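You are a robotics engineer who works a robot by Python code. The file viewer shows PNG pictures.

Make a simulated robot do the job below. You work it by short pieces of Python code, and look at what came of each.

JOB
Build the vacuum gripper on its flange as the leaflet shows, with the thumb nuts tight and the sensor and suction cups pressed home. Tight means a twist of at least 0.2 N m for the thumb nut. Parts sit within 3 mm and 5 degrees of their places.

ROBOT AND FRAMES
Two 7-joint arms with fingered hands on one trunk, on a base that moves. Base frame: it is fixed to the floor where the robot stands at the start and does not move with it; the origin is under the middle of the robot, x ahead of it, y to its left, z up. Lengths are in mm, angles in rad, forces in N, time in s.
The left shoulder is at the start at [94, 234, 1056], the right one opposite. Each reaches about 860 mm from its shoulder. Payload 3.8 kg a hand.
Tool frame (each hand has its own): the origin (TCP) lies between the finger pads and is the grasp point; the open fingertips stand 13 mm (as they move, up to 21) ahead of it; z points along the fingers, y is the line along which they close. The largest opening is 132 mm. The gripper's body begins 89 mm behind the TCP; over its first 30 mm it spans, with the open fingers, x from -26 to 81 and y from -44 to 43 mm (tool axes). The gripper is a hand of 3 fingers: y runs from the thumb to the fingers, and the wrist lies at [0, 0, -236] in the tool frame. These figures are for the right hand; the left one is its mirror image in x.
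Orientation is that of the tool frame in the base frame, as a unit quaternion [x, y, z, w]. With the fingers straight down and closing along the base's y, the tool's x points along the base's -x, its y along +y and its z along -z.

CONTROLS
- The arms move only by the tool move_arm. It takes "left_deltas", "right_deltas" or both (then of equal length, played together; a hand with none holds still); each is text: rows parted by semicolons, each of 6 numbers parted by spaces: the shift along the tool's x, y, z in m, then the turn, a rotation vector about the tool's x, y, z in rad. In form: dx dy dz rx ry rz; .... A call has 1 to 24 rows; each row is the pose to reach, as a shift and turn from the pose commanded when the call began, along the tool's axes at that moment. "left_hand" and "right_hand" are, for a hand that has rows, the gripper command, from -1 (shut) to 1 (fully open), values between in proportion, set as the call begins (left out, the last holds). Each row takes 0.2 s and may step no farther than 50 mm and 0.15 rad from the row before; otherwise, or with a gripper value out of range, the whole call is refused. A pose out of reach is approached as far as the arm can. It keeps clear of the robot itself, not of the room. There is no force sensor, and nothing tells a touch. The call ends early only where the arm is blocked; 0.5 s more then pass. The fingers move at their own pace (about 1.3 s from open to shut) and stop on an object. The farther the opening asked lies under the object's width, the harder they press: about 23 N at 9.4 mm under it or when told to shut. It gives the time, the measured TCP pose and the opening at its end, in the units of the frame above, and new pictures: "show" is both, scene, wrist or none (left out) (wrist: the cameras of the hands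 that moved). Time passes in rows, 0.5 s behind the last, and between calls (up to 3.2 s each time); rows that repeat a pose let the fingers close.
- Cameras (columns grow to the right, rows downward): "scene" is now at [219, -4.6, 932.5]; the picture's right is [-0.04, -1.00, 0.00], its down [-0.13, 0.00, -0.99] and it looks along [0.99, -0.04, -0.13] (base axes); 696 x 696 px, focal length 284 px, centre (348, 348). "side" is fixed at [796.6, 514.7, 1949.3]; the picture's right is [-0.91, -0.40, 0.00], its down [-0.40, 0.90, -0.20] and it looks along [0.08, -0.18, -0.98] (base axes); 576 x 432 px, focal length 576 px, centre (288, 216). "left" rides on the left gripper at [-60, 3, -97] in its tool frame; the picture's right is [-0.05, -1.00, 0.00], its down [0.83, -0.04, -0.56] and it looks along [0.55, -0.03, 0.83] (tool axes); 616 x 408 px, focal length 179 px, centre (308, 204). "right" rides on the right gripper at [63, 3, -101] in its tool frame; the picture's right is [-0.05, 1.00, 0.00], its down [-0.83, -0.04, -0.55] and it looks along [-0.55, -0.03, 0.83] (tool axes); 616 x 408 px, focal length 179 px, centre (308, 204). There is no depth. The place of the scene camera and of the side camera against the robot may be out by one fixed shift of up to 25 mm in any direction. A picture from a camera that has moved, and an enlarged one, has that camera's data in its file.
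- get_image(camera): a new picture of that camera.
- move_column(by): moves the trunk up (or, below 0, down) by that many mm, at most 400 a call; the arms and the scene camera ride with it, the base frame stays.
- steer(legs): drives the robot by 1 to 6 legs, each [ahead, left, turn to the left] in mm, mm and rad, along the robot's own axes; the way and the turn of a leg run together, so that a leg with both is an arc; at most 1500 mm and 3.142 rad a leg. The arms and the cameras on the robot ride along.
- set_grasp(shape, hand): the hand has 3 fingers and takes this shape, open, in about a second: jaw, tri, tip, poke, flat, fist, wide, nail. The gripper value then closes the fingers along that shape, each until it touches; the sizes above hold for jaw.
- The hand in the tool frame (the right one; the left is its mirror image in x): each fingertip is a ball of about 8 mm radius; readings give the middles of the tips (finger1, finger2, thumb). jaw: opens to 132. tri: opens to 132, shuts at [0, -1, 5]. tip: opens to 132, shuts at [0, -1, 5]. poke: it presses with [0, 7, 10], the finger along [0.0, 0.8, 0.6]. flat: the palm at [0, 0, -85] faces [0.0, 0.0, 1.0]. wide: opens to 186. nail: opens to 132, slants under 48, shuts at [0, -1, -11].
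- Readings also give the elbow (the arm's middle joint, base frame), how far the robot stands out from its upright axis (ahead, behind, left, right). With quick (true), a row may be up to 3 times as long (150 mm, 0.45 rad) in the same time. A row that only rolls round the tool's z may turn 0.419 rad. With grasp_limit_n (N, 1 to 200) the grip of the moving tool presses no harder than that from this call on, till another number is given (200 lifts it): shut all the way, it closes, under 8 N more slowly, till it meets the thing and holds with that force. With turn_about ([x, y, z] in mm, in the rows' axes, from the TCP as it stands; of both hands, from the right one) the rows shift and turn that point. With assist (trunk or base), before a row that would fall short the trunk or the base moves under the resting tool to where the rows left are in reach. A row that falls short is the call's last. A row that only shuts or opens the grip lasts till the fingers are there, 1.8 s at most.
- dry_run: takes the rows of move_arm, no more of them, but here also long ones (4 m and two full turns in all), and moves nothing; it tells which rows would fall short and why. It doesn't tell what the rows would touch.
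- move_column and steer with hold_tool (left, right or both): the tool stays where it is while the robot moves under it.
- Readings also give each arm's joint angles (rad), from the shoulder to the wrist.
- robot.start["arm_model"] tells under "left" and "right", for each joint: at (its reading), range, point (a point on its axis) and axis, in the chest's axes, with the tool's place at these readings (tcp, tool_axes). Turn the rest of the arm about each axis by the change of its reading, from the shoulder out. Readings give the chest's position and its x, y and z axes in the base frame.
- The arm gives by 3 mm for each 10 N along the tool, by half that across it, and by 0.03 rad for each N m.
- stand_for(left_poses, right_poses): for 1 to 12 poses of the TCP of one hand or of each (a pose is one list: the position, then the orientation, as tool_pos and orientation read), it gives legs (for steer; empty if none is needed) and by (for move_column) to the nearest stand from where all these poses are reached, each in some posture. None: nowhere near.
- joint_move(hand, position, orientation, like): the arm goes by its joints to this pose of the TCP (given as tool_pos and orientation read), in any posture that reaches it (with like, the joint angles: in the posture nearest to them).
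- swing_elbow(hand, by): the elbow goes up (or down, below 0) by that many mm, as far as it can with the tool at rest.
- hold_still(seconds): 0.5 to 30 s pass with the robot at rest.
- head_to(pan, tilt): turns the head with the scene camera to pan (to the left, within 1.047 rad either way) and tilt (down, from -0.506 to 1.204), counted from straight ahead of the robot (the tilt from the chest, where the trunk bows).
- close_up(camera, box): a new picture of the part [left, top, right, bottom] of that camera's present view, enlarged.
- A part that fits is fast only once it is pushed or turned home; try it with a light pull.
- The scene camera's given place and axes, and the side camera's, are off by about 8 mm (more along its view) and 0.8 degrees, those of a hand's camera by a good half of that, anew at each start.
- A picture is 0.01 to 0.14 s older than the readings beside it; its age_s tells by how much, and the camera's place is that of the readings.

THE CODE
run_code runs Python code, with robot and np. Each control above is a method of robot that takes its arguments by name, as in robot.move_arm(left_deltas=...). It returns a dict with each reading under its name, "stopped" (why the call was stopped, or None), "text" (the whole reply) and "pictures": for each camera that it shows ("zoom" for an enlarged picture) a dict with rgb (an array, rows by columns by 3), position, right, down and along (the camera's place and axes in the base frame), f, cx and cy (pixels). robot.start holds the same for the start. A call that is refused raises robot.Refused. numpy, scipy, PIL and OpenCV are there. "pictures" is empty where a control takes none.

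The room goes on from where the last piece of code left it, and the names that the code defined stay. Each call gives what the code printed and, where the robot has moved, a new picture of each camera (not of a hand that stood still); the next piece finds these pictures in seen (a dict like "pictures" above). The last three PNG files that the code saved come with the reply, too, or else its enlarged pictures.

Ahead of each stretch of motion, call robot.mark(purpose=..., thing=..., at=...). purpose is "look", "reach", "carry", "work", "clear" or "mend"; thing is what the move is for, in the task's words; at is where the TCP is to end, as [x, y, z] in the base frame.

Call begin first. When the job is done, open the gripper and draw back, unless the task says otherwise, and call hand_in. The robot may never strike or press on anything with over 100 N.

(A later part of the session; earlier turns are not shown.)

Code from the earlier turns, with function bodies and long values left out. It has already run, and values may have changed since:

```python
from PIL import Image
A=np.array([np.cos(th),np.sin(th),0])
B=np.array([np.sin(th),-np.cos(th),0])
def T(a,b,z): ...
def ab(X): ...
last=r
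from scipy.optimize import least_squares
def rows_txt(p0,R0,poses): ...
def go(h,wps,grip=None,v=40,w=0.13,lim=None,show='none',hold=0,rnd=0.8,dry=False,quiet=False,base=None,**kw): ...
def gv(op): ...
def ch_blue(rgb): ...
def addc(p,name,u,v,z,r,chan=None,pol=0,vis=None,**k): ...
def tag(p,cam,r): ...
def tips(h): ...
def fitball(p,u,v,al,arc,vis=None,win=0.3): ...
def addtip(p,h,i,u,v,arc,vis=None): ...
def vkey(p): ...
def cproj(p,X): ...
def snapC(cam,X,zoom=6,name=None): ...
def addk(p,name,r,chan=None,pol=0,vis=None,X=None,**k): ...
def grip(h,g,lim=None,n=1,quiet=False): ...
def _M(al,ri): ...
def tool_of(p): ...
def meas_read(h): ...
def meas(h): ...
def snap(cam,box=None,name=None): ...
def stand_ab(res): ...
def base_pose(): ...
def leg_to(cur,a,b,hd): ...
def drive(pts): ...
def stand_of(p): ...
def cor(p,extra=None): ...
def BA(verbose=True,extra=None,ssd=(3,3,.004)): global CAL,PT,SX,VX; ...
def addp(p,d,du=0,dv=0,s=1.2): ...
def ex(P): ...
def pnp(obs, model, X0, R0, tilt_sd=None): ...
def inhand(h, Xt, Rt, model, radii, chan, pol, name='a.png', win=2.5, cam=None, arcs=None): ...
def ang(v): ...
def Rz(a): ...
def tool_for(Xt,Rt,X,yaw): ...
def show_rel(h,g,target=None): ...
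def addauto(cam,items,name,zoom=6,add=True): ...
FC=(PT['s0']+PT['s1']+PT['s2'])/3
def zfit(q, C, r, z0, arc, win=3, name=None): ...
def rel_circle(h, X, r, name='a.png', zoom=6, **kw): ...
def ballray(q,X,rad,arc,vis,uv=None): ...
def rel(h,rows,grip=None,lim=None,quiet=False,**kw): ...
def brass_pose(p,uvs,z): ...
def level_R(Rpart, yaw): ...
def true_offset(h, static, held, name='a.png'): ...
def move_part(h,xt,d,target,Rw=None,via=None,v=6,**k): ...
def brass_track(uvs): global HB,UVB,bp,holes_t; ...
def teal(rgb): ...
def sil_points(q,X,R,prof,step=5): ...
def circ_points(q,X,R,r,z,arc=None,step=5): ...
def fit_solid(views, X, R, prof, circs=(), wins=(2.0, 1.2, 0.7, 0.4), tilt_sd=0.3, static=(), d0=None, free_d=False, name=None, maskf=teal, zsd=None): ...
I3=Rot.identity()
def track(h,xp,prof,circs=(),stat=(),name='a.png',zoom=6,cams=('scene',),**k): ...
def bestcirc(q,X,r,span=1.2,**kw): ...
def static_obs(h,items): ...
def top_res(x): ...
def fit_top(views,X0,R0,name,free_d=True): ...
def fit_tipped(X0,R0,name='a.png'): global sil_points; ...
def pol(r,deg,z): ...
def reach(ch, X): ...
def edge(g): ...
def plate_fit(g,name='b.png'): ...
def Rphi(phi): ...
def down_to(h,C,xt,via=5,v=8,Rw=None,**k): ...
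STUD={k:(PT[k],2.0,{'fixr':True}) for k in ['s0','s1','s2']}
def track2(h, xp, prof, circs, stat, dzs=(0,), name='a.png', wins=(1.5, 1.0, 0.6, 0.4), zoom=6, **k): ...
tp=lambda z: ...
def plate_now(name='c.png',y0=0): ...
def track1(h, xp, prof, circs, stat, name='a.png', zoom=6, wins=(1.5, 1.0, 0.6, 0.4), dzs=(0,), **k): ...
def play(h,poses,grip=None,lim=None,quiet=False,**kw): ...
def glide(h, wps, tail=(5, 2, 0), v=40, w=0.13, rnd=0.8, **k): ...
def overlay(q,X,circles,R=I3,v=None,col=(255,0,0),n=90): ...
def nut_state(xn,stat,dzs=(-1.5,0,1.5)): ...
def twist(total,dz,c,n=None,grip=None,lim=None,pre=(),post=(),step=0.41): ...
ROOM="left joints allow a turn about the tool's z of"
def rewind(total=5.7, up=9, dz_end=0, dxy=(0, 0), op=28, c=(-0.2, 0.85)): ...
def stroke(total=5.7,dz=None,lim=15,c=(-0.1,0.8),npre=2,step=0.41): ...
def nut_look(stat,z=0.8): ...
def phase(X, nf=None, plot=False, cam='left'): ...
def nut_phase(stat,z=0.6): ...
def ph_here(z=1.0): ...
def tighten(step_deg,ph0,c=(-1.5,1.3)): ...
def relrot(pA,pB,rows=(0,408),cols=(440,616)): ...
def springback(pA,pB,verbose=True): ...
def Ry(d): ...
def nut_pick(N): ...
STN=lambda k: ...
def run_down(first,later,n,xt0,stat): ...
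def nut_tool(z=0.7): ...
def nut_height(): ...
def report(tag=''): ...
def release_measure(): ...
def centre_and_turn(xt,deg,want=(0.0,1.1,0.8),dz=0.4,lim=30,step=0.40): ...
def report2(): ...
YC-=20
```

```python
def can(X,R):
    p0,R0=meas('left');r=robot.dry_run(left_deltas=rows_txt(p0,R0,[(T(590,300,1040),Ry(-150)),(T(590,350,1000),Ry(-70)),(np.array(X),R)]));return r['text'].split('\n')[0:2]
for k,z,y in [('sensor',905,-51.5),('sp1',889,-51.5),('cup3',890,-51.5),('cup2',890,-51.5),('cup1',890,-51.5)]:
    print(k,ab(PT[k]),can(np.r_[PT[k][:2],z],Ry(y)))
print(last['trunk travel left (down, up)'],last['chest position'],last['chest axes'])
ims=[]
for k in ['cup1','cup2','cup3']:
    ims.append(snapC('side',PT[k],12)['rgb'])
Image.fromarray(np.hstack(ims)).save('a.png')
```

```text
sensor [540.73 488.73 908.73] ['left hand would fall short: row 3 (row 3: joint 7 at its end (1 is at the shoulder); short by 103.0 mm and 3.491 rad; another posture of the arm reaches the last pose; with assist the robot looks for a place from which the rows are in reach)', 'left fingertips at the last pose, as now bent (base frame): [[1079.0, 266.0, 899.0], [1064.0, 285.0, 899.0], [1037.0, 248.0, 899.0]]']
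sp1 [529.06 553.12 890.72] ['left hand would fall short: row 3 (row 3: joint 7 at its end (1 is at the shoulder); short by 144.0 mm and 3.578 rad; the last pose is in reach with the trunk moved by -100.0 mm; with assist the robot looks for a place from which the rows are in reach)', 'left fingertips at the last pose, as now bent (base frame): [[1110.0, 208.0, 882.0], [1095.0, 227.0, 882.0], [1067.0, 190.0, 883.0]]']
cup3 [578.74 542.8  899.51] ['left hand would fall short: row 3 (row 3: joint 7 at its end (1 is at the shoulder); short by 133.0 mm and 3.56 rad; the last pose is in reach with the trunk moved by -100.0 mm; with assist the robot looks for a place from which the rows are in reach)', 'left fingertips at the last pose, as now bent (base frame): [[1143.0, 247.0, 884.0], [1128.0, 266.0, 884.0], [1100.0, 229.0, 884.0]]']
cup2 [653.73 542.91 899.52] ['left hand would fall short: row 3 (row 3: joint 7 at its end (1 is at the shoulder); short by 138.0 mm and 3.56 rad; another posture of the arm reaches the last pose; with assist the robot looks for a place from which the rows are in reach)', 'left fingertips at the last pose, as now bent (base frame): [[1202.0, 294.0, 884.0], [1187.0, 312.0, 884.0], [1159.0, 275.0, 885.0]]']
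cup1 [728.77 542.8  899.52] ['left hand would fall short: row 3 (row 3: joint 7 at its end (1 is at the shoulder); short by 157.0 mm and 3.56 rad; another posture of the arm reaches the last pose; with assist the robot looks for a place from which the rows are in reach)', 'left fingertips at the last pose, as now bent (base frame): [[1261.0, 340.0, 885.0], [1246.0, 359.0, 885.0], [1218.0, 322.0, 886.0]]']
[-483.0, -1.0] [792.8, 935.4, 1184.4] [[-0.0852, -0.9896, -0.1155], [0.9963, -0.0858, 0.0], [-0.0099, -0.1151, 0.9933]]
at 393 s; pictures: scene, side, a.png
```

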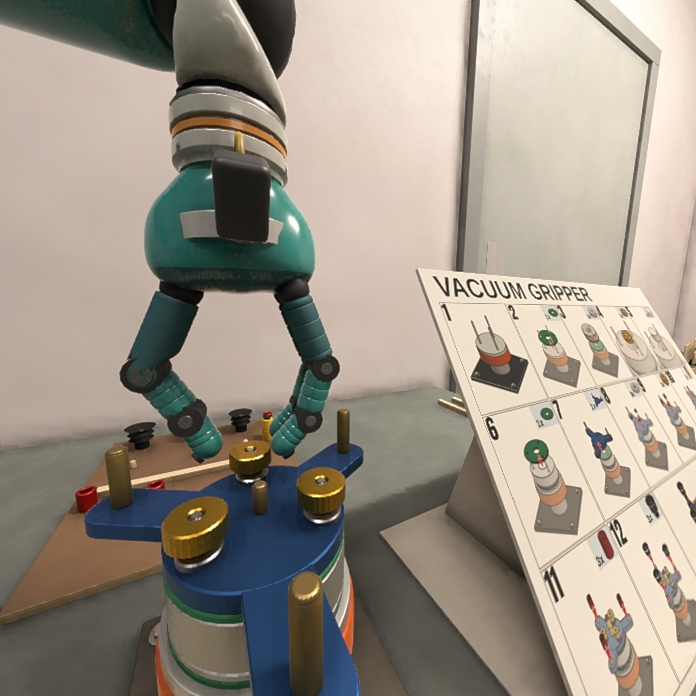

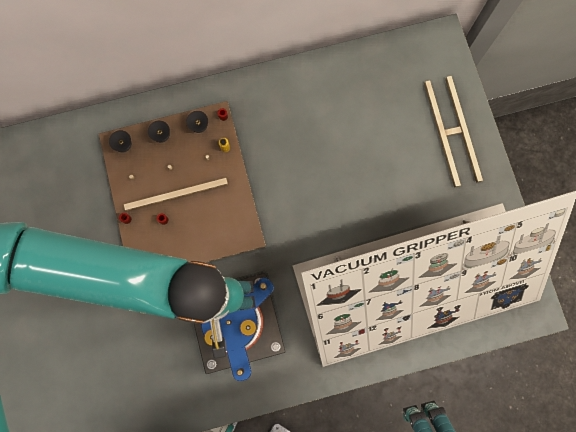

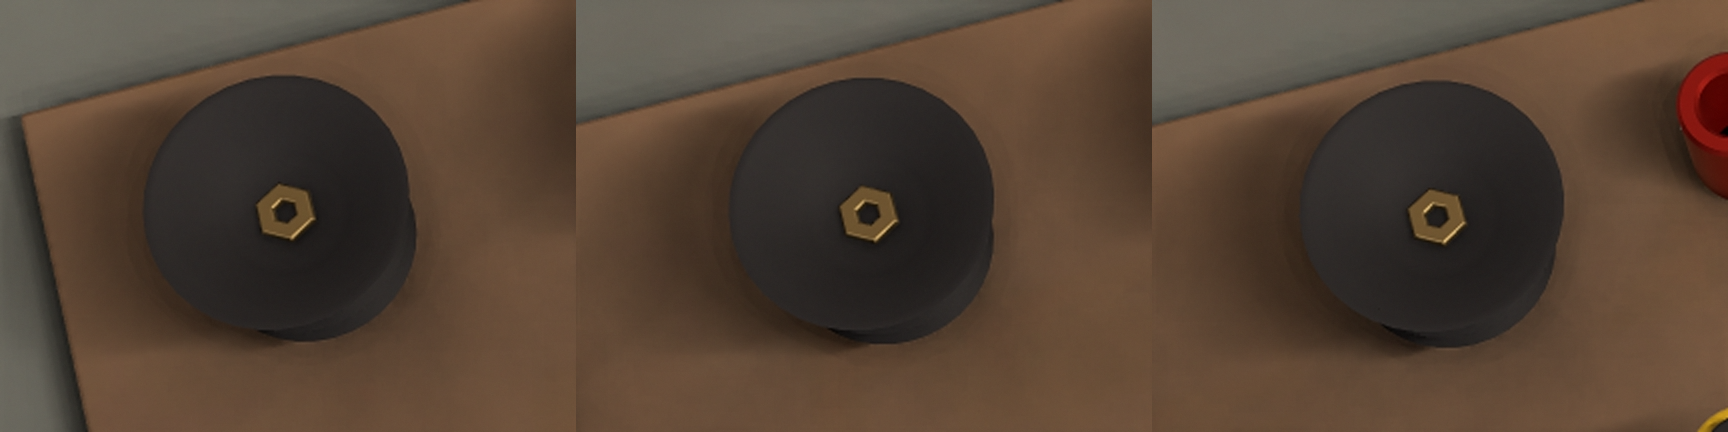

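```python
def can(X,R):
    p0,R0=meas('left');r=robot.dry_run(left_deltas=rows_txt(p0,R0,[(T(590,300,1040),Ry(-150)),(T(590,350,1000),Ry(-70)),(np.array(X),R)]));return r['text'].split('\n')[0]
for k,z in [('sensor',905),('sp1',889),('cup3',890),('cup2',890),('cup1',890)]:
    print(k,can(np.r_[PT[k][:2],z],Ry(-65)))
```

```text
sensor every row is in reach
sp1 left hand would fall short: row 3 (row 3: the arm is stretched; short by 60.0 mm and 0.017 rad; the last pose is in reach with the trunk moved by -100.0 mm; with assist the robot looks for a place from which the rows are in reach)
cup3 left hand would fall short: row 3 (row 3: the arm is stretched; short by 23.0 mm and 0.017 rad; the last pose is in reach with the trunk moved by -100.0 mm; with assist the robot looks for a place from which the rows are in reach)
cup2 every row is in reach
cup1 every row is in reach
at 393 s; pictures: scene, side
```

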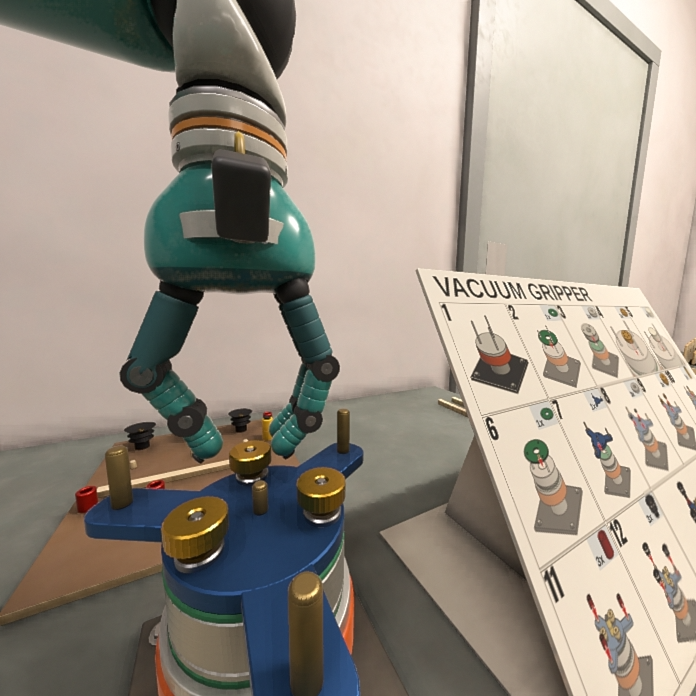

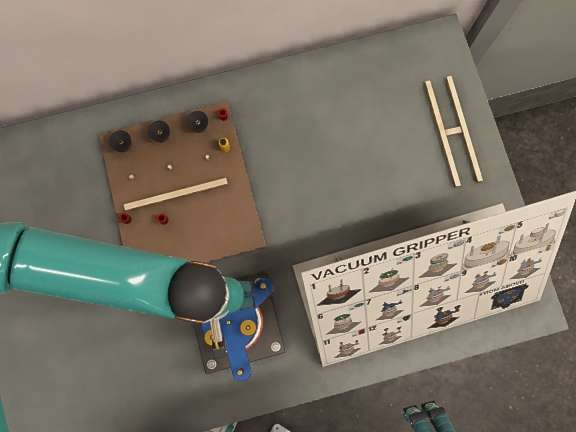

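```python
N=PT['sensor'].copy();Rw=Ry(-51.5);tg=N-Rw.apply([0,2.3,-4.3])
robot.mark(purpose='reach',thing='sensor',at=[float(x) for x in tg])
glide('left',[(T(598,205,1055),Ry(-215)),(T(580,320,1045),Ry(-145)),(T(550,460,995),Ry(-70)),(tg+[0,0,55],Rw),(tg+[0,0,22],Rw)],tail=(3,0),v=42,w=0.3,grip=gv(28),lim=12,quick=True)
t,R=meas('left');q=cor(snapC('left',N-[0,0,10],5));qs=cor(snapC('scene',N-[0,0,18],9))
cs=[(4.5,0),(5.4,-1),(5.4,-4),(7,-4),(8,-5),(8,-39)]
Image.fromarray(overlay(q,N,cs,n=40)).save('a.png');Image.fromarray(overlay(qs,N,cs,n=30)).save('b.png')
```

```text
left pos [1050.1   258.99  926.42] ab [535.7  484.9  926.42] yaw -51.76 tilt [ 0.22 -0.04] open 28.4 elbow [ 744.  271. 1207.] q [ 1.66  0.67 -1.9   0.52 -0.99  1.35 -0.72] t 396.5 stopped None
  err [-4.52  1.3  -0.01] [-0.04 -0.22 -0.26]
at 397 s; pictures: scene, left, side, a.png, b.png
```

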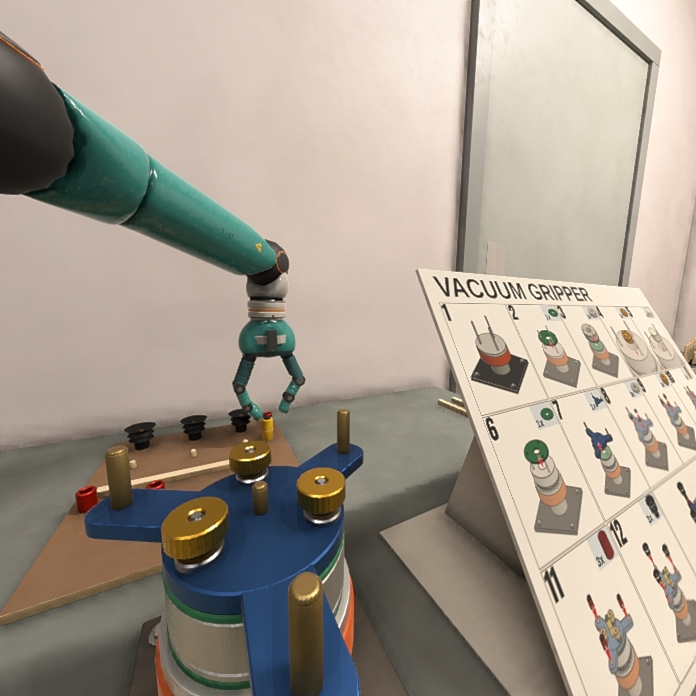

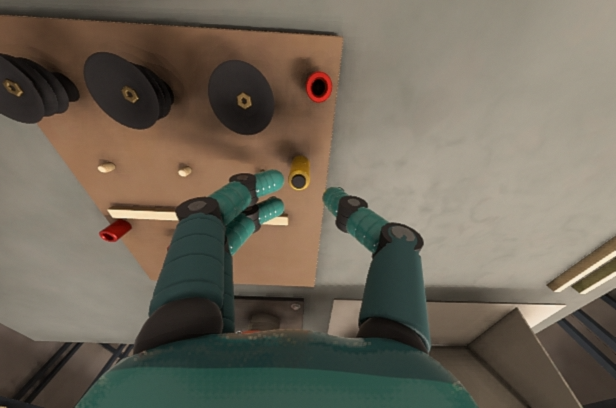

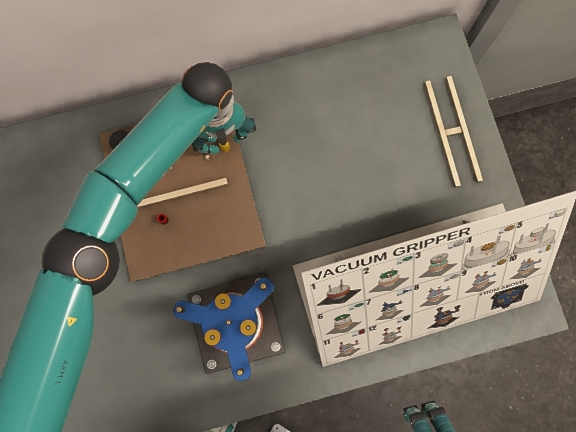

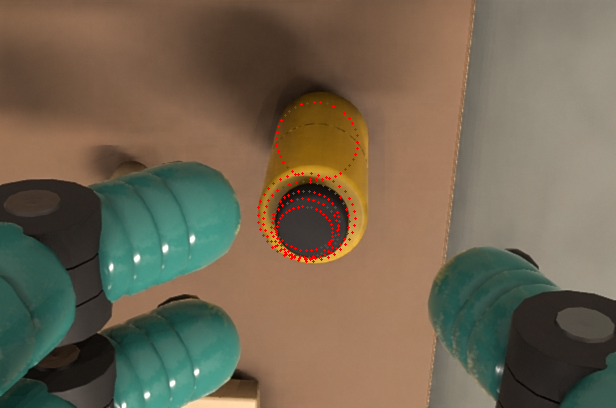

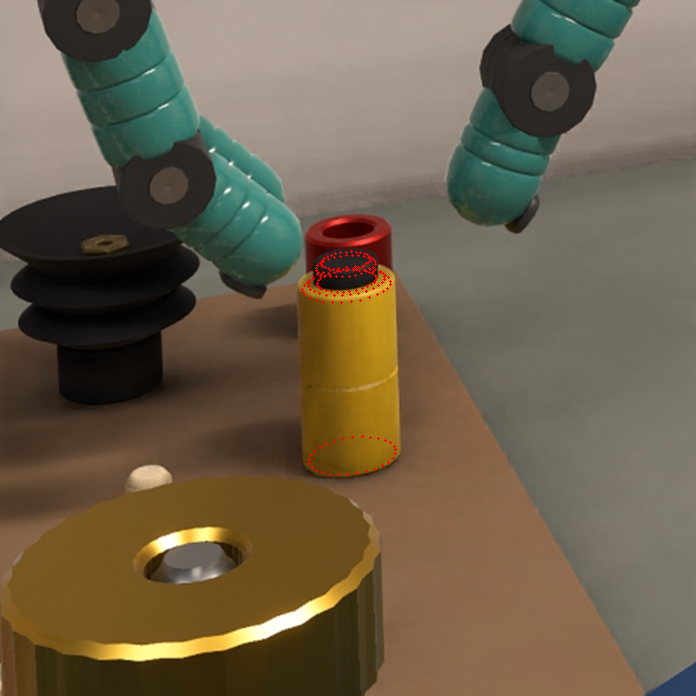

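```python
SP=[(4.7,0),(5.5,-.8),(5.5,-4),(7.7,-4.01),(8.5,-4.8),(8.5,-39.2),(7.7,-40)];SC=[(5.5,-.8,'far'),(5.5,-4,'near')]
t,R=meas('left')
X,Rp,d,xs=track2('left',(R.inv().apply(N-t)+[-1.2,-.8,0],R.inv()),SP,SC,[],dzs=(-1,0,1),zoom=5,tilt_sd=0.01)
print(ab(X))
```

```text
-1 solid ab [542.47 478.13 914.05] tilt [ 0.53 -0.9 ] d [-6.94 13.83 -2.16] n [136, 98] med 0.035 in 0.79
   0 solid ab [542.87 476.06 914.74] tilt [ 0.53 -0.88] d [-7.9  15.67 -1.42] n [136, 101] med 0.035 in 0.81
   1 solid ab [543.14 474.37 915.18] tilt [ 0.51 -0.86] d [-8.73 17.15 -0.96] n [136, 101] med 0.032 in 0.79
best 0 in tool [-8.3   3.61 10.3 ]
[542.87 476.06 914.74]
at 397 s; pictures: a.png
```

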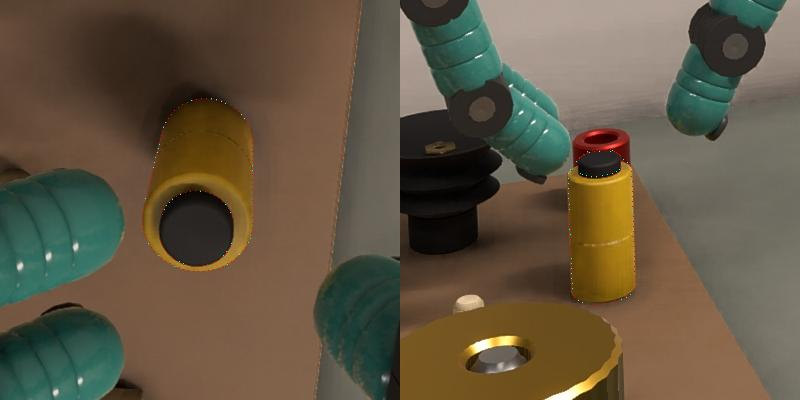

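```python
import io,contextlib
def quiet(f,*a,**k):
    s=io.StringIO()
    with contextlib.redirect_stdout(s): o=f(*a,**k)
    return o,s.getvalue().strip()
def sprof(r,rt,ht,H=40): return [(rt-.8,0),(rt,-.8),(rt,-ht),(r-.9,-ht-.01),(r,-ht-.9),(r,-H+.9),(r-.9,-H)],[(rt,-.8,'far'),(rt,-ht,'near')]
q=cor(snapC('left',N-[0,0,10],6));qs=cor(snapC('scene',N-[0,0,18],9));res=[]
for r in (8.5,8.75,9.0):
  for rt in (5.6,5.8,6.0):
    for ht in (4,):
        P_,C_=sprof(r,rt,ht);o,txt=quiet(fit_solid,[q,qs],np.r_[N[:2],909.0],I3,P_,C_,wins=(1.5,1,.6,.4),tilt_sd=0.01,zsd=0.01,free_d=True,static=[(q,q['position']+(q['along']*100),np.array([q['cx'],q['cy']]))][:0])
        o1,txt1=quiet(fit_solid,[q],np.r_[N[:2],909.0],I3,P_,C_,wins=(1.5,1,.6,.4),tilt_sd=0.01,zsd=0.01)
        print(r,rt,txt[-70:],'|',txt1[9:34],txt1[-20:])
```

```text
8.5 5.6 ilt [ 0.44 -0.67] d [-1.51  3.49 -6.81] n [164, 142] med 0.043 in 0.78 | [540.01 489.8  909.  ] ti 2] med 0.113 in 0.56
8.5 5.8 ilt [ 0.22 -0.16] d [-1.15  3.06 -5.72] n [164, 148] med 0.075 in 0.67 | [539.68 489.73 909.  ] ti 6] med 0.124 in 0.56
8.5 6.0 ilt [ 0.46 -1.01] d [-0.81  3.59 -5.45] n [159, 139] med 0.108 in 0.60 | [539.68 489.61 909.  ] ti 4] med 0.074 in 0.67
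8.75 5.6 ilt [ 0.35 -0.62] d [-0.49  2.46 -4.31] n [164, 149] med 0.064 in 0.75 | [539.76 490.02 909.  ] ti 5] med 0.083 in 0.67
8.75 5.8 ilt [ 0.13 -0.21] d [-0.24  2.1  -3.06] n [164, 151] med 0.052 in 0.81 | [539.69 489.69 909.  ] ti 0] med 0.092 in 0.66
8.75 6.0 ilt [-0.09  0.18] d [ 0.04  1.72 -2.33] n [165, 150] med 0.059 in 0.74 | [539.66 489.6  909.  ] ti 1] med 0.064 in 0.74
9.0 5.6 ilt [ 0.24 -0.5 ] d [ 0.46  1.2  -1.17] n [162, 149] med 0.052 in 0.75 | [539.58 489.6  909.  ] ti 2] med 0.034 in 0.68
9.0 5.8 ilt [ 0.01 -0.05] d [ 0.6   0.97 -0.54] n [163, 152] med 0.043 in 0.90 | [539.59 489.59 909.  ] ti 3] med 0.034 in 0.94
9.0 6.0 ] tilt [-0.16  0.24] d [0.85 0.58 0.54] n [164, 152] med 0.027 in 0.93 | [539.59 489.61 909.  ] ti 4] med 0.029 in 0.98
at 397 s; pictures: 2349_zoom.png, 2351_zoom.png
```

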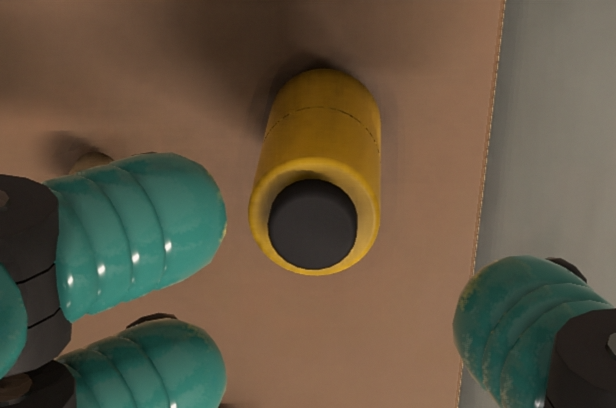

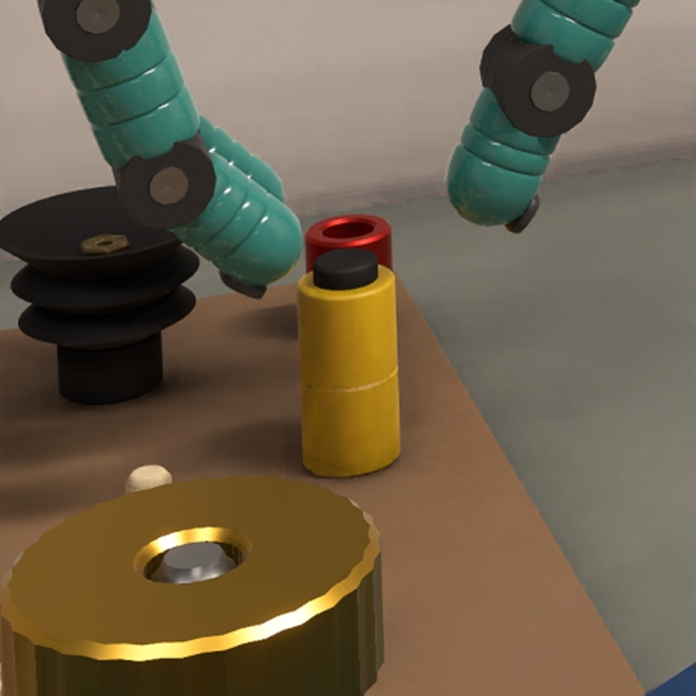

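```python
SP,SC=sprof(9.0,5.95,4)
def hand_fit(X0,prof,circs,zoom=6,name='a.png',R0=I3,starts=((0,0),),**k):
    t,R=meas('left');q=cor(snapC('left',X0+R0.apply([0,0,np.mean([z for r,z in prof])]),zoom));best=None;k.setdefault('wins',(2,1.2,.7,.4))
    for dx,dy in starts:
        (X,Rw,_),txt=quiet(fit_solid,[q],X0+R.apply([dx,dy,0]),R0,prof,circs,name='tmp0.jpg',**k);sc=float(txt.split()[-1])*eval(txt.split(' n ')[1].split(' med')[0])[0]
        if best is None or sc>best[0]: best=(sc,X,Rw,txt,np.array(Image.open('tmp0.jpg')))
    sc,X,Rw,txt,im=best;Image.fromarray(im).save(name);xp=(R.inv().apply(X-t),R.inv()*Rw);print(txt,'\n  in tool',xp[0],'n',np.degrees(xp[1].apply([0,0,1])[:2]));return X,xp
G9=[(x,y) for x in (-2,0,2) for y in (-2,0,2)]
X,xp=hand_fit(T(539.6,489.6,909),SP,SC,tilt_sd=0.01,zsd=0.01)
t,R=meas('left');tp=X-R.apply([0,2.0,6]);tp[:2]=t[:2]+0.8*(tp[:2]-t[:2])
go('left',[(np.r_[tp[:2],t[2]-4],R),(tp,R)],v=6,rnd=0)
X,xp=hand_fit(X,SP,SC,tilt_sd=0.01,starts=G9)
```

```text
solid ab [539.6  489.63 909.  ] tilt [-0.05  0.09] d [0. 0. 0.] n [164] med 0.022 in 0.99 
  in tool [-4.66  3.88 17.45] n [-0.07  0.16]
left pos [1056.7   259.05  912.  ] ab [540.9  488.96 912.  ] yaw -51.78 tilt [0.21 0.05] open 28.4 elbow [ 736.  269. 1195.] q [ 1.63  0.64 -1.89  0.44 -0.99  1.36 -0.76] t 397.7 stopped None
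  err [ 3.08  2.06 -3.  ] [ 0.09  0.01 -0.02]
solid ab [541.96 487.99 907.85] tilt [-0.19  0.22] d [0. 0. 0.] n [179] med 0.021 in 0.95 
  in tool [0.98 1.03 4.15] n [0.2  0.18]
at 398 s; pictures: scene, left, side, a.png
```

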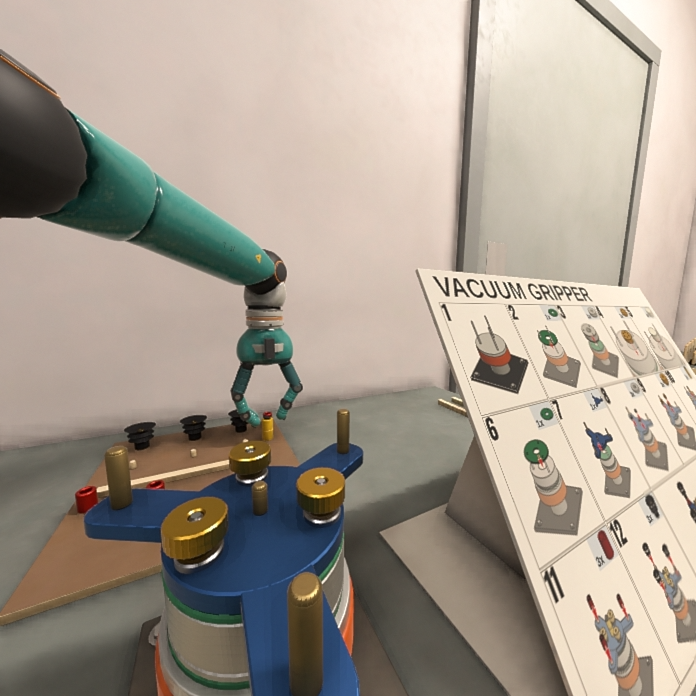

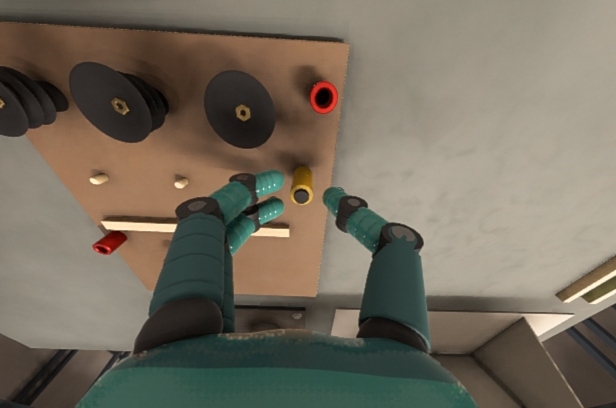

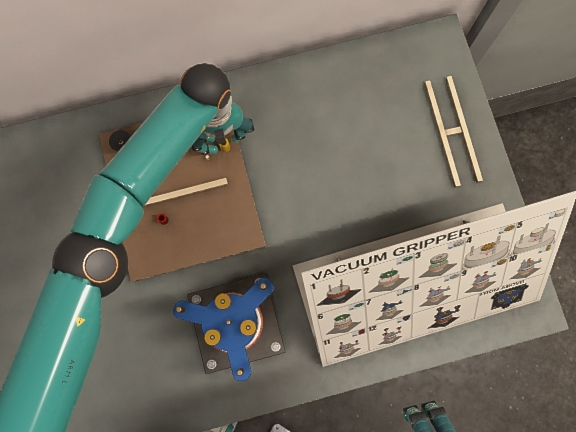

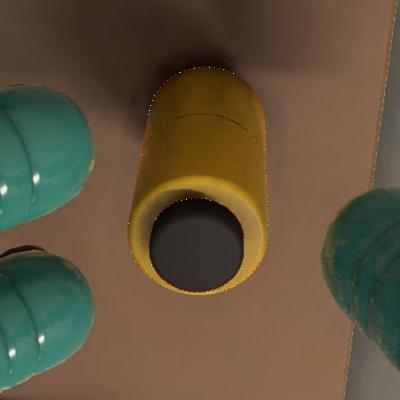

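```python
m=xp[0]-[0,1.85,-4.5]
rel('left',[list(m*[1,1,.5]),list(m)],quiet=True)
t,R=meas('left');X,xp=hand_fit(t+R.apply([0,1.85,-4.5]),SP,SC,tilt_sd=0.01,starts=G9)
m=(xp[0]-[0,1.85,-4.5])
if np.abs(m[:2]).max()>1.0: rel('left',[list(m*[.8,.8,0])],quiet=True)
rel('left',[[0,0,0]]*4,grip=-1,lim=12)
t,R=meas('left');X,xp=hand_fit(t+R.apply([0,1.85,-4.5]),SP,SC,tilt_sd=1,starts=G9)
```

```text
solid ab [540.59 489.63 908.38] tilt [-0.2   0.05] d [0. 0. 0.] n [187] med 0.017 in 0.96 
  in tool [-0.75  1.99 -3.17] n [0.07 0.11]
left pos [1054.66  257.85  905.22] ab [538.56 488.63 905.22] yaw -51.68 tilt [0.23 0.09] open 8.7 elbow [ 739.  269. 1196.] q [ 1.62  0.64 -1.89  0.45 -0.99  1.34 -0.75] t 400.3 stopped None
  tips [[-12.4, 11.6, 5.4], [12.1, 10.6, 5.7], [-0.4, -13.4, 4.4]]
solid ab [540.79 489.57 908.84] tilt [1.91 0.27] d [0. 0. 0.] n [132] med 0.017 in 0.96 
  in tool [-0.94  2.25 -3.61] n [-1.04  1.9 ]
at 400 s; pictures: scene, left, side, a.png
```

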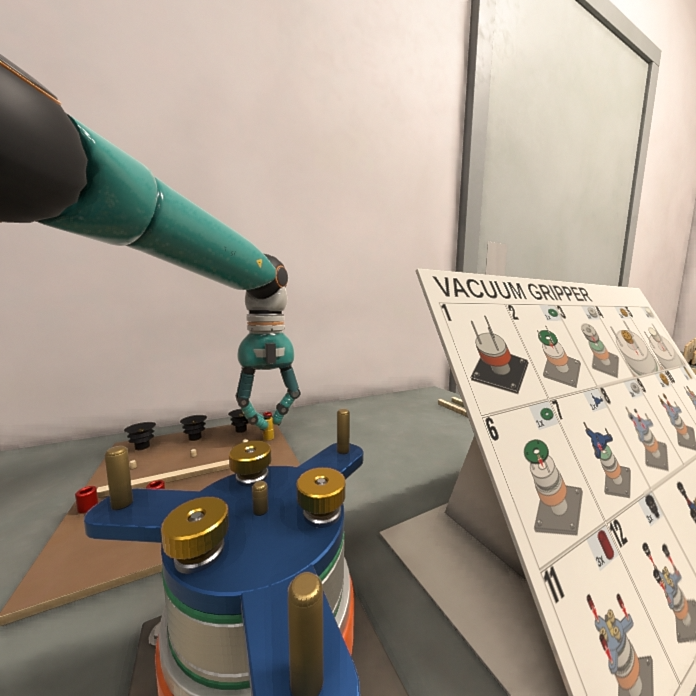

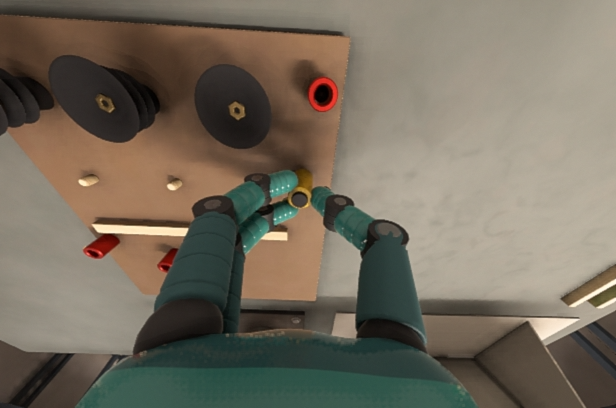

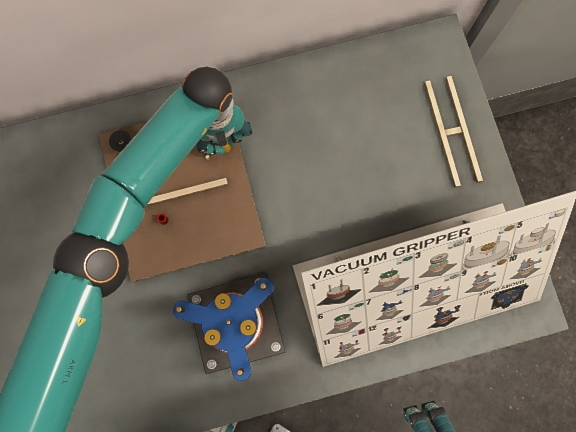

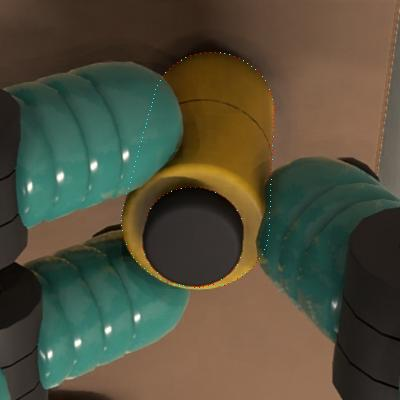

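```python
robot.mark(purpose='carry',thing='sensor',at=[float(x) for x in T(*ab(FC)[:2],1020)])
rel('left',[[0,0,-z] for z in (4,18,42)])
t,R=meas('left');X,xs=hand_fit(t+R.apply(xp[0]),SP,SC,R0=R*xp[1],tilt_sd=1,starts=G9,name='b.png')
def posts_fit(which=(0,1,2,3),x0=(0,0.5,-0.015)):
    X0=T(*ab(FC)[:2],983.7);ms=[np.zeros(3)]+[pol(80,a,0)-pol(0,a,0) for a in (30,150,270)];x=np.array(x0,float);ims=[];obs=[]
    W=lambda x,i:X0+A*x[0]+B*x[1]+Rz(x[2]).apply(ms[i])
    for i in which:
        r,hh=((4.0,16.0),(5.0,33.0))[i>0];Xp=W(x,i)+[0,0,hh];q=cor(snapC('scene',Xp-[0,0,hh/2],4 if i==3 else 6))
        prof=[(r-1.8,0),(r-.6,-1.0),(r,-2.3),(r,-hh+1)]
        (Xf,Rf,_),txt=quiet(fit_solid,[q],Xp,I3,prof,(),wins=(2,1,.5,.3),tilt_sd=0.0001,name='tmp0.jpg');ims.append(np.array(Image.open('tmp0.jpg')));print(i,txt)
        obs.append((i,q['position'],Xf))
    def f(x):
        out=[]
        for i,o,Xf in obs:
            u=(Xf-o)[:2];u/=np.linalg.norm(u);w=(W(x,i)-o)[:2];out.append(u[0]*w[1]-u[1]*w[0])
        return np.array(out)
    so=least_squares(f,x);x=so.x;print('plate',x[:2],np.degrees(x[2]),'res',so.fun);Image.fromarray(np.hstack(ims)).save('a.png')
    out=[]
    for i in range(4): out.append(W(x,i))
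    for i,o,Xf in obs:
        k=np.linalg.norm((out[i]-o)[:2])/np.linalg.norm((Xf-o)[:2]);print(i,ab(out[i]),'top z',(o+k*(Xf-o))[2].round(2))
    return out
POST=posts_fit()
```

```text
left pos [1054.18  258.27  945.18] ab [538.44 488.01 945.18] yaw -51.77 tilt [ 0.26 -0.05] open 7.9 elbow [ 739.  272. 1217.] q [ 1.68  0.67 -1.88  0.49 -1.    1.4  -0.74] t 401.4 stopped None
  tips [[-12.4, 11.6, 5.4], [12.1, 10.6, 5.7], [-0.4, -13.4, 4.4]]
solid ab [540.64 488.97 948.87] tilt [1.28 0.23] d [0. 0. 0.] n [129] med 0.022 in 0.95 
  in tool [-0.97  2.22 -3.68] n [-0.81  1.32]
0 solid ab [ 602.2   155.12 1002.41] tilt [ 0. -0.] d [0. 0. 0.] n [105] med 0.067 in 0.95
1 solid ab [ 671.53  199.58 1016.47] tilt [-0. -0.] d [0. 0. 0.] n [170] med 0.015 in 0.93
2 solid ab [ 533.55  197.95 1017.26] tilt [-0. -0.] d [0. 0. 0.] n [124] med 0.038 in 0.98
3 solid ab [ 602.42   78.22 1018.69] tilt [ 0. -0.] d [0. 0. 0.] n [177] med 0.035 in 0.83
plate [ 0.2  -0.04] 0.05815431177204412 res [ 0.36 -0.13 -0.08 -0.17]
0 [602.   159.36 983.7 ] top z 999.74
1 [671.32 199.29 983.7 ] top z 1016.6
2 [532.76 199.43 983.7 ] top z 1016.63
3 [601.92  79.36 983.7 ] top z 1017.35
at 401 s; pictures: scene, left, side, b.png, a.png
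```

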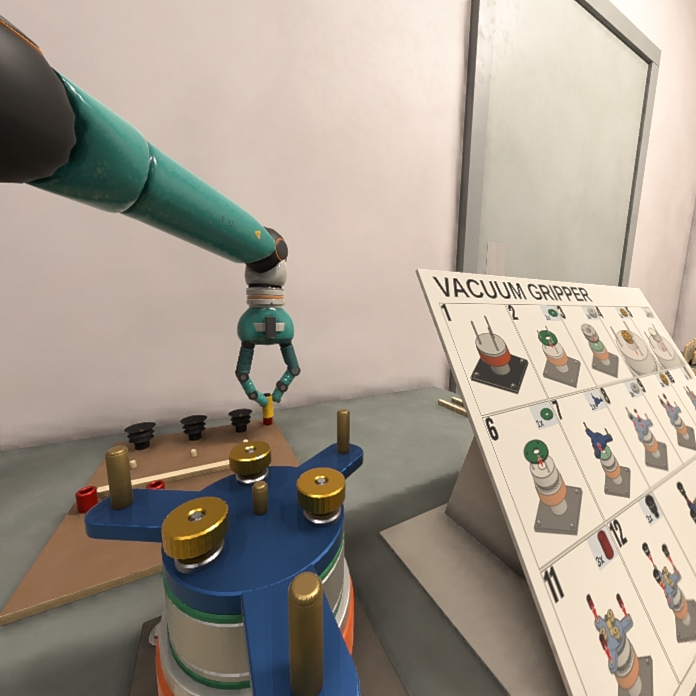

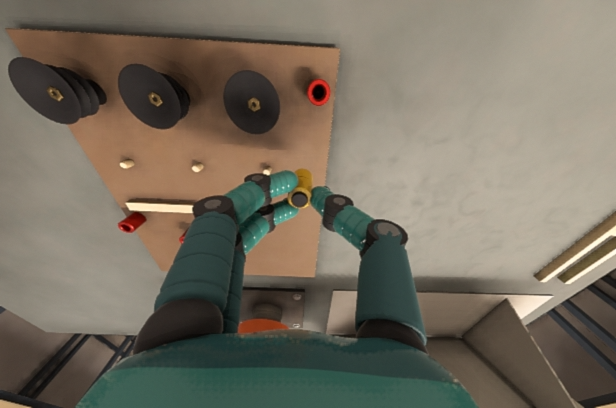

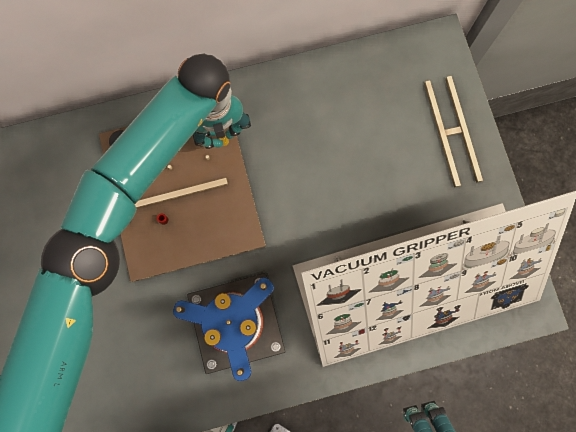

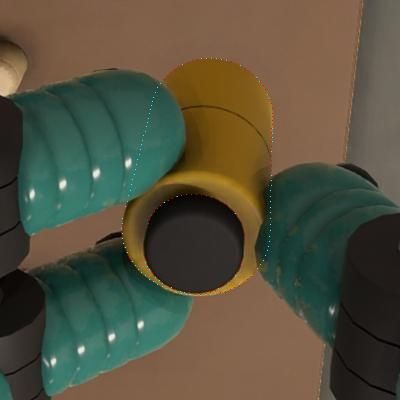

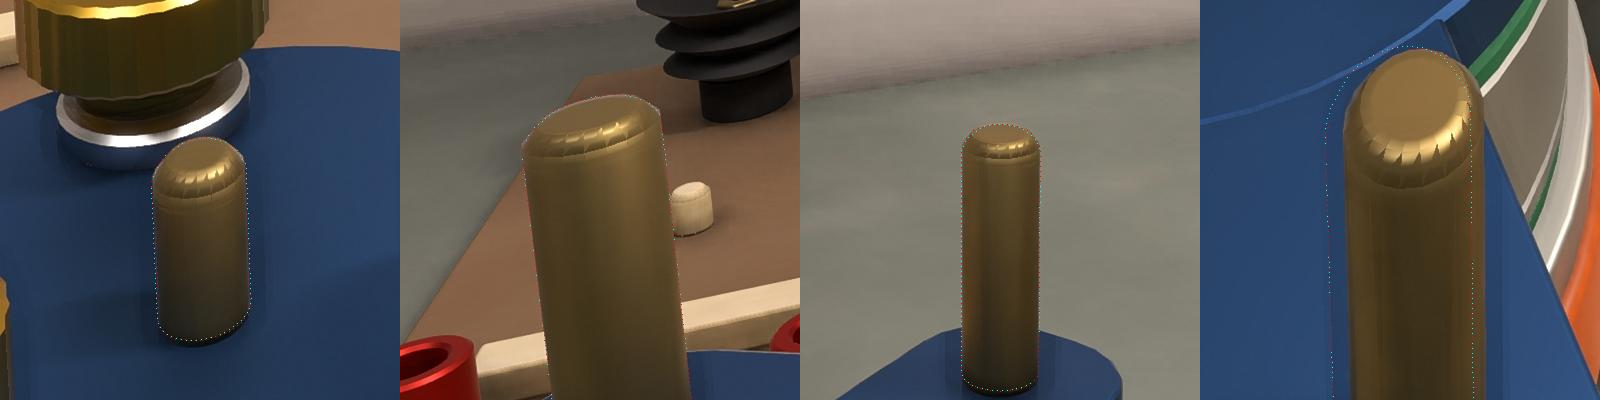

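```python
print(ab(T(601.8,159.4,0)+Rz(0.015).apply(pol(80,270,0)-pol(0,270,0))))
POST=posts_fit(x0=(0,0,0.012))
```

```text
[600.6   79.41   0.  ]
0 solid ab [ 601.92  157.16 1001.19] tilt [ 0. -0.] d [0. 0. 0.] n [100] med 0.039 in 0.90
1 solid ab [ 669.2   191.55 1019.7 ] tilt [-0. -0.] d [0. 0. 0.] n [163] med 0.038 in 0.81
2 solid ab [ 535.03  194.58 1018.53] tilt [ 0. -0.] d [0. 0. 0.] n [130] med 0.056 in 0.69
3 solid ab [ 600.98   79.3  1016.75] tilt [-0. -0.] d [0. 0. 0.] n [206] med 0.019 in 0.93
plate [-0.23 -0.06] 0.4108083248917874 res [-0.06  0.02  0.01  0.03]
0 [601.57 159.34 983.7 ] top z 999.8
1 [671.14 198.84 983.7 ] top z 1016.69
2 [532.58 199.84 983.7 ] top z 1016.36
3 [601.    79.34 983.7 ] top z 1016.72
at 401 s; pictures: a.png
```

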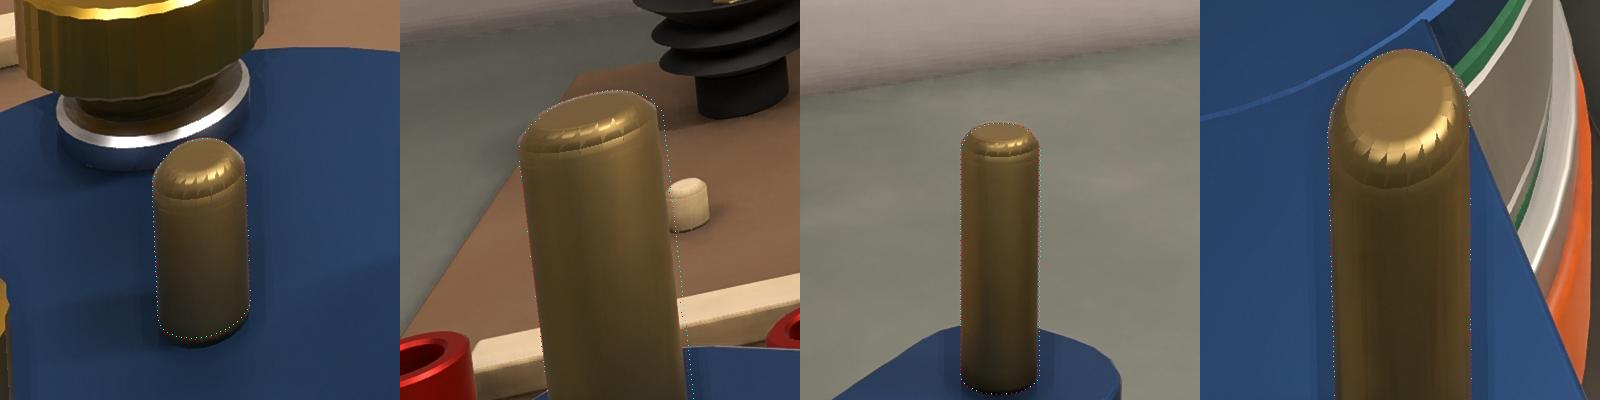

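```python
POST=posts_fit(x0=(-0.15,0,0.007))
PC0=POST[0]+[0,0,16]
Rw=level_R(xs[1],np.radians(-51.5));xb=xs[0]+xs[1].apply([0,0,-40]);tg=PC0+[0,0,4]-Rw.apply(xb)
glide('left',[(T(555,440,1020),Rw),(T(595,260,1075),Rw),(tg+[0,0,22],Rw),(tg,Rw)],v=38)
X,Rp,d,xs=track2('left',xs,SP,SC,[STUD['s0'],STUD['s1'],STUD['s2']],dzs=(-1,0,1),zoom=5)
n=Rp.apply([0,0,1]);print('top',ab(X)-ab(PC0),'bottom',ab(X-40*n)-ab(PC0));snapC('scene',PC0+[0,0,15],3.5,'b.png')
```

```text
0 solid ab [ 601.93  157.1  1001.23] tilt [ 0. -0.] d [0. 0. 0.] n [97] med 0.043 in 0.88
1 solid ab [ 671.59  199.82 1016.39] tilt [-0. -0.] d [0. 0. 0.] n [171] med 0.016 in 0.92
2 solid ab [ 535.01  194.64 1018.5 ] tilt [ 0. -0.] d [0. 0. 0.] n [130] med 0.062 in 0.68
3 solid ab [ 600.98   79.32 1016.74] tilt [-0. -0.] d [0. 0. 0.] n [203] med 0.018 in 0.94
plate [-0.13 -0.35] 0.4346389577472586 res [-0.  0.  0.  0.]
0 [601.67 159.05 983.7 ] top z 999.99
1 [671.25 198.52 983.7 ] top z 1016.93
2 [532.69 199.57 983.7 ] top z 1016.46
3 [601.06  79.05 983.7 ] top z 1017.05
left pos [ 898.74  552.55 1043.89] ab [ 599.99  160.94 1043.89] yaw -51.21 tilt [1.61 0.34] open 6.9 elbow [ 856.  248. 1398.] q [ 2.28  1.07 -1.94  2.12 -1.08  1.16  0.44] t 405.4 stopped None
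  err [ 2.1  -1.91  3.93] [ 0.14 -0.07  0.28]
  static [-0.12  0.88] 0.02
static fail 0.1433029524782079
static fail 0.11794517998868115
   -1 solid ab [ 602.51  161.33 1047.97] tilt [0.2  0.46] d [-0.02  0.88  0.1 ] n [92, 219] med 0.037 in 0.88
   0 solid ab [ 602.51  161.33 1047.97] tilt [0.2  0.46] d [-0.02  0.88  0.11] n [92, 219] med 0.037 in 0.88
   1 solid ab [ 602.51  161.32 1047.97] tilt [0.2  0.47] d [-0.02  0.87  0.12] n [92, 219] med 0.033 in 0.88
best -1 in tool [-1.15  2.08 -3.91]
top [ 0.84  2.28 48.27] bottom [0.53 2.45 8.27]
at 405 s; pictures: scene, left, side, a.png, b.png
```

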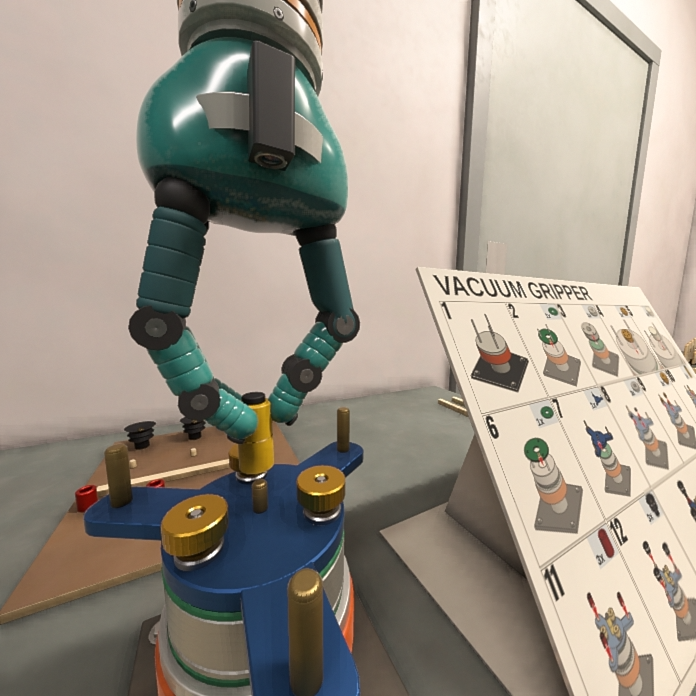

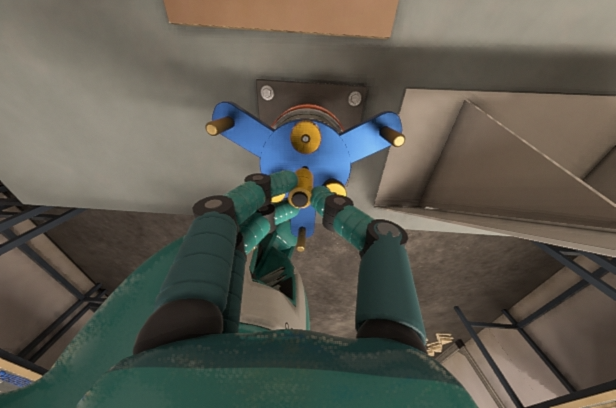

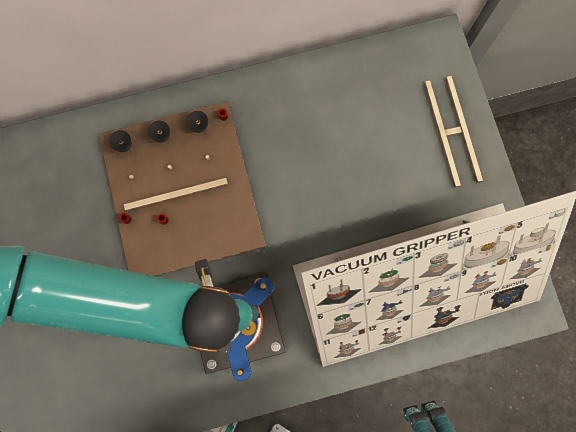

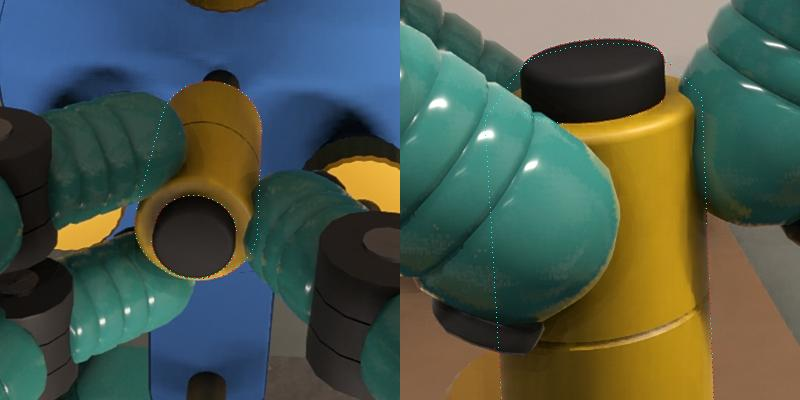

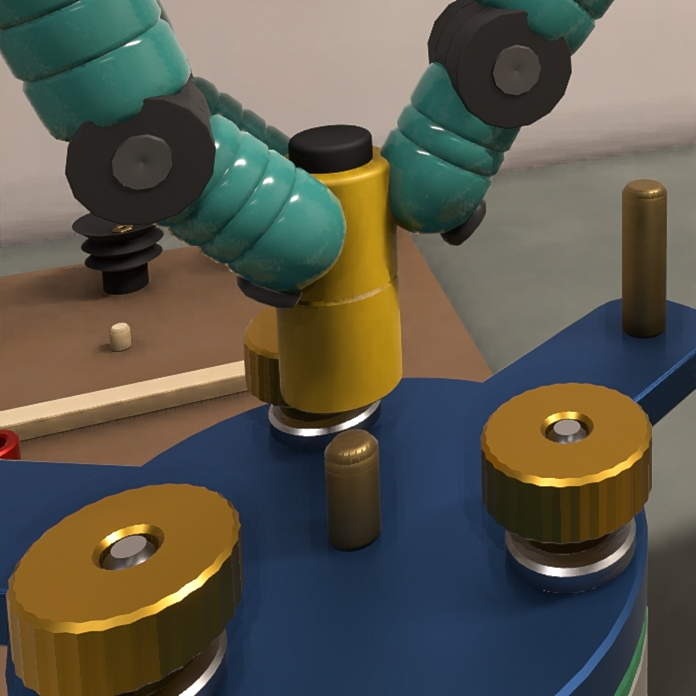

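```python
PC0=T(601.63,159.2,999.7)
def sens_state(xs,dzs=(-1,0,1)):
    X,Rp,d,xs=track2('left',xs,SP,SC,[STUD['s0']],dzs=dzs,zoom=5)
    n=Rp.apply([0,0,1]);print('top',ab(X)-ab(PC0),'bottom',ab(X-40*n)-ab(PC0),last['left_fingertips'],last['left_opening']);return X,Rp,d,xs
xb=xs[0]+xs[1].apply([0,0,-40])
move_part('left',xb,d,PC0+[0,0,2.5],v=3.5,quiet=True)
X,Rp,d,xs=sens_state(xs)
```

```text
static [-0.47 -0.53] 0.02
   -1 solid ab [ 602.1   158.76 1043.47] tilt [0.17 0.46] d [-0.31 -0.59  0.51] n [91, 227] med 0.027 in 0.87
   0 solid ab [ 602.11  158.77 1043.46] tilt [0.18 0.45] d [-0.31 -0.59  0.49] n [91, 224] med 0.027 in 0.87
   1 solid ab [ 602.1   158.79 1043.45] tilt [0.19 0.44] d [-0.32 -0.58  0.41] n [91, 224] med 0.031 in 0.87
best -1 in tool [-1.08  2.11 -3.81]
top [ 0.47 -0.44 43.77] bottom [ 0.18 -0.26  3.77] [[-12.4, 11.6, 5.4], [12.2, 10.6, 4.6], [-0.4, -13.4, 4.4]] 6.9
at 406 s; pictures: scene, left, side, a.png
```

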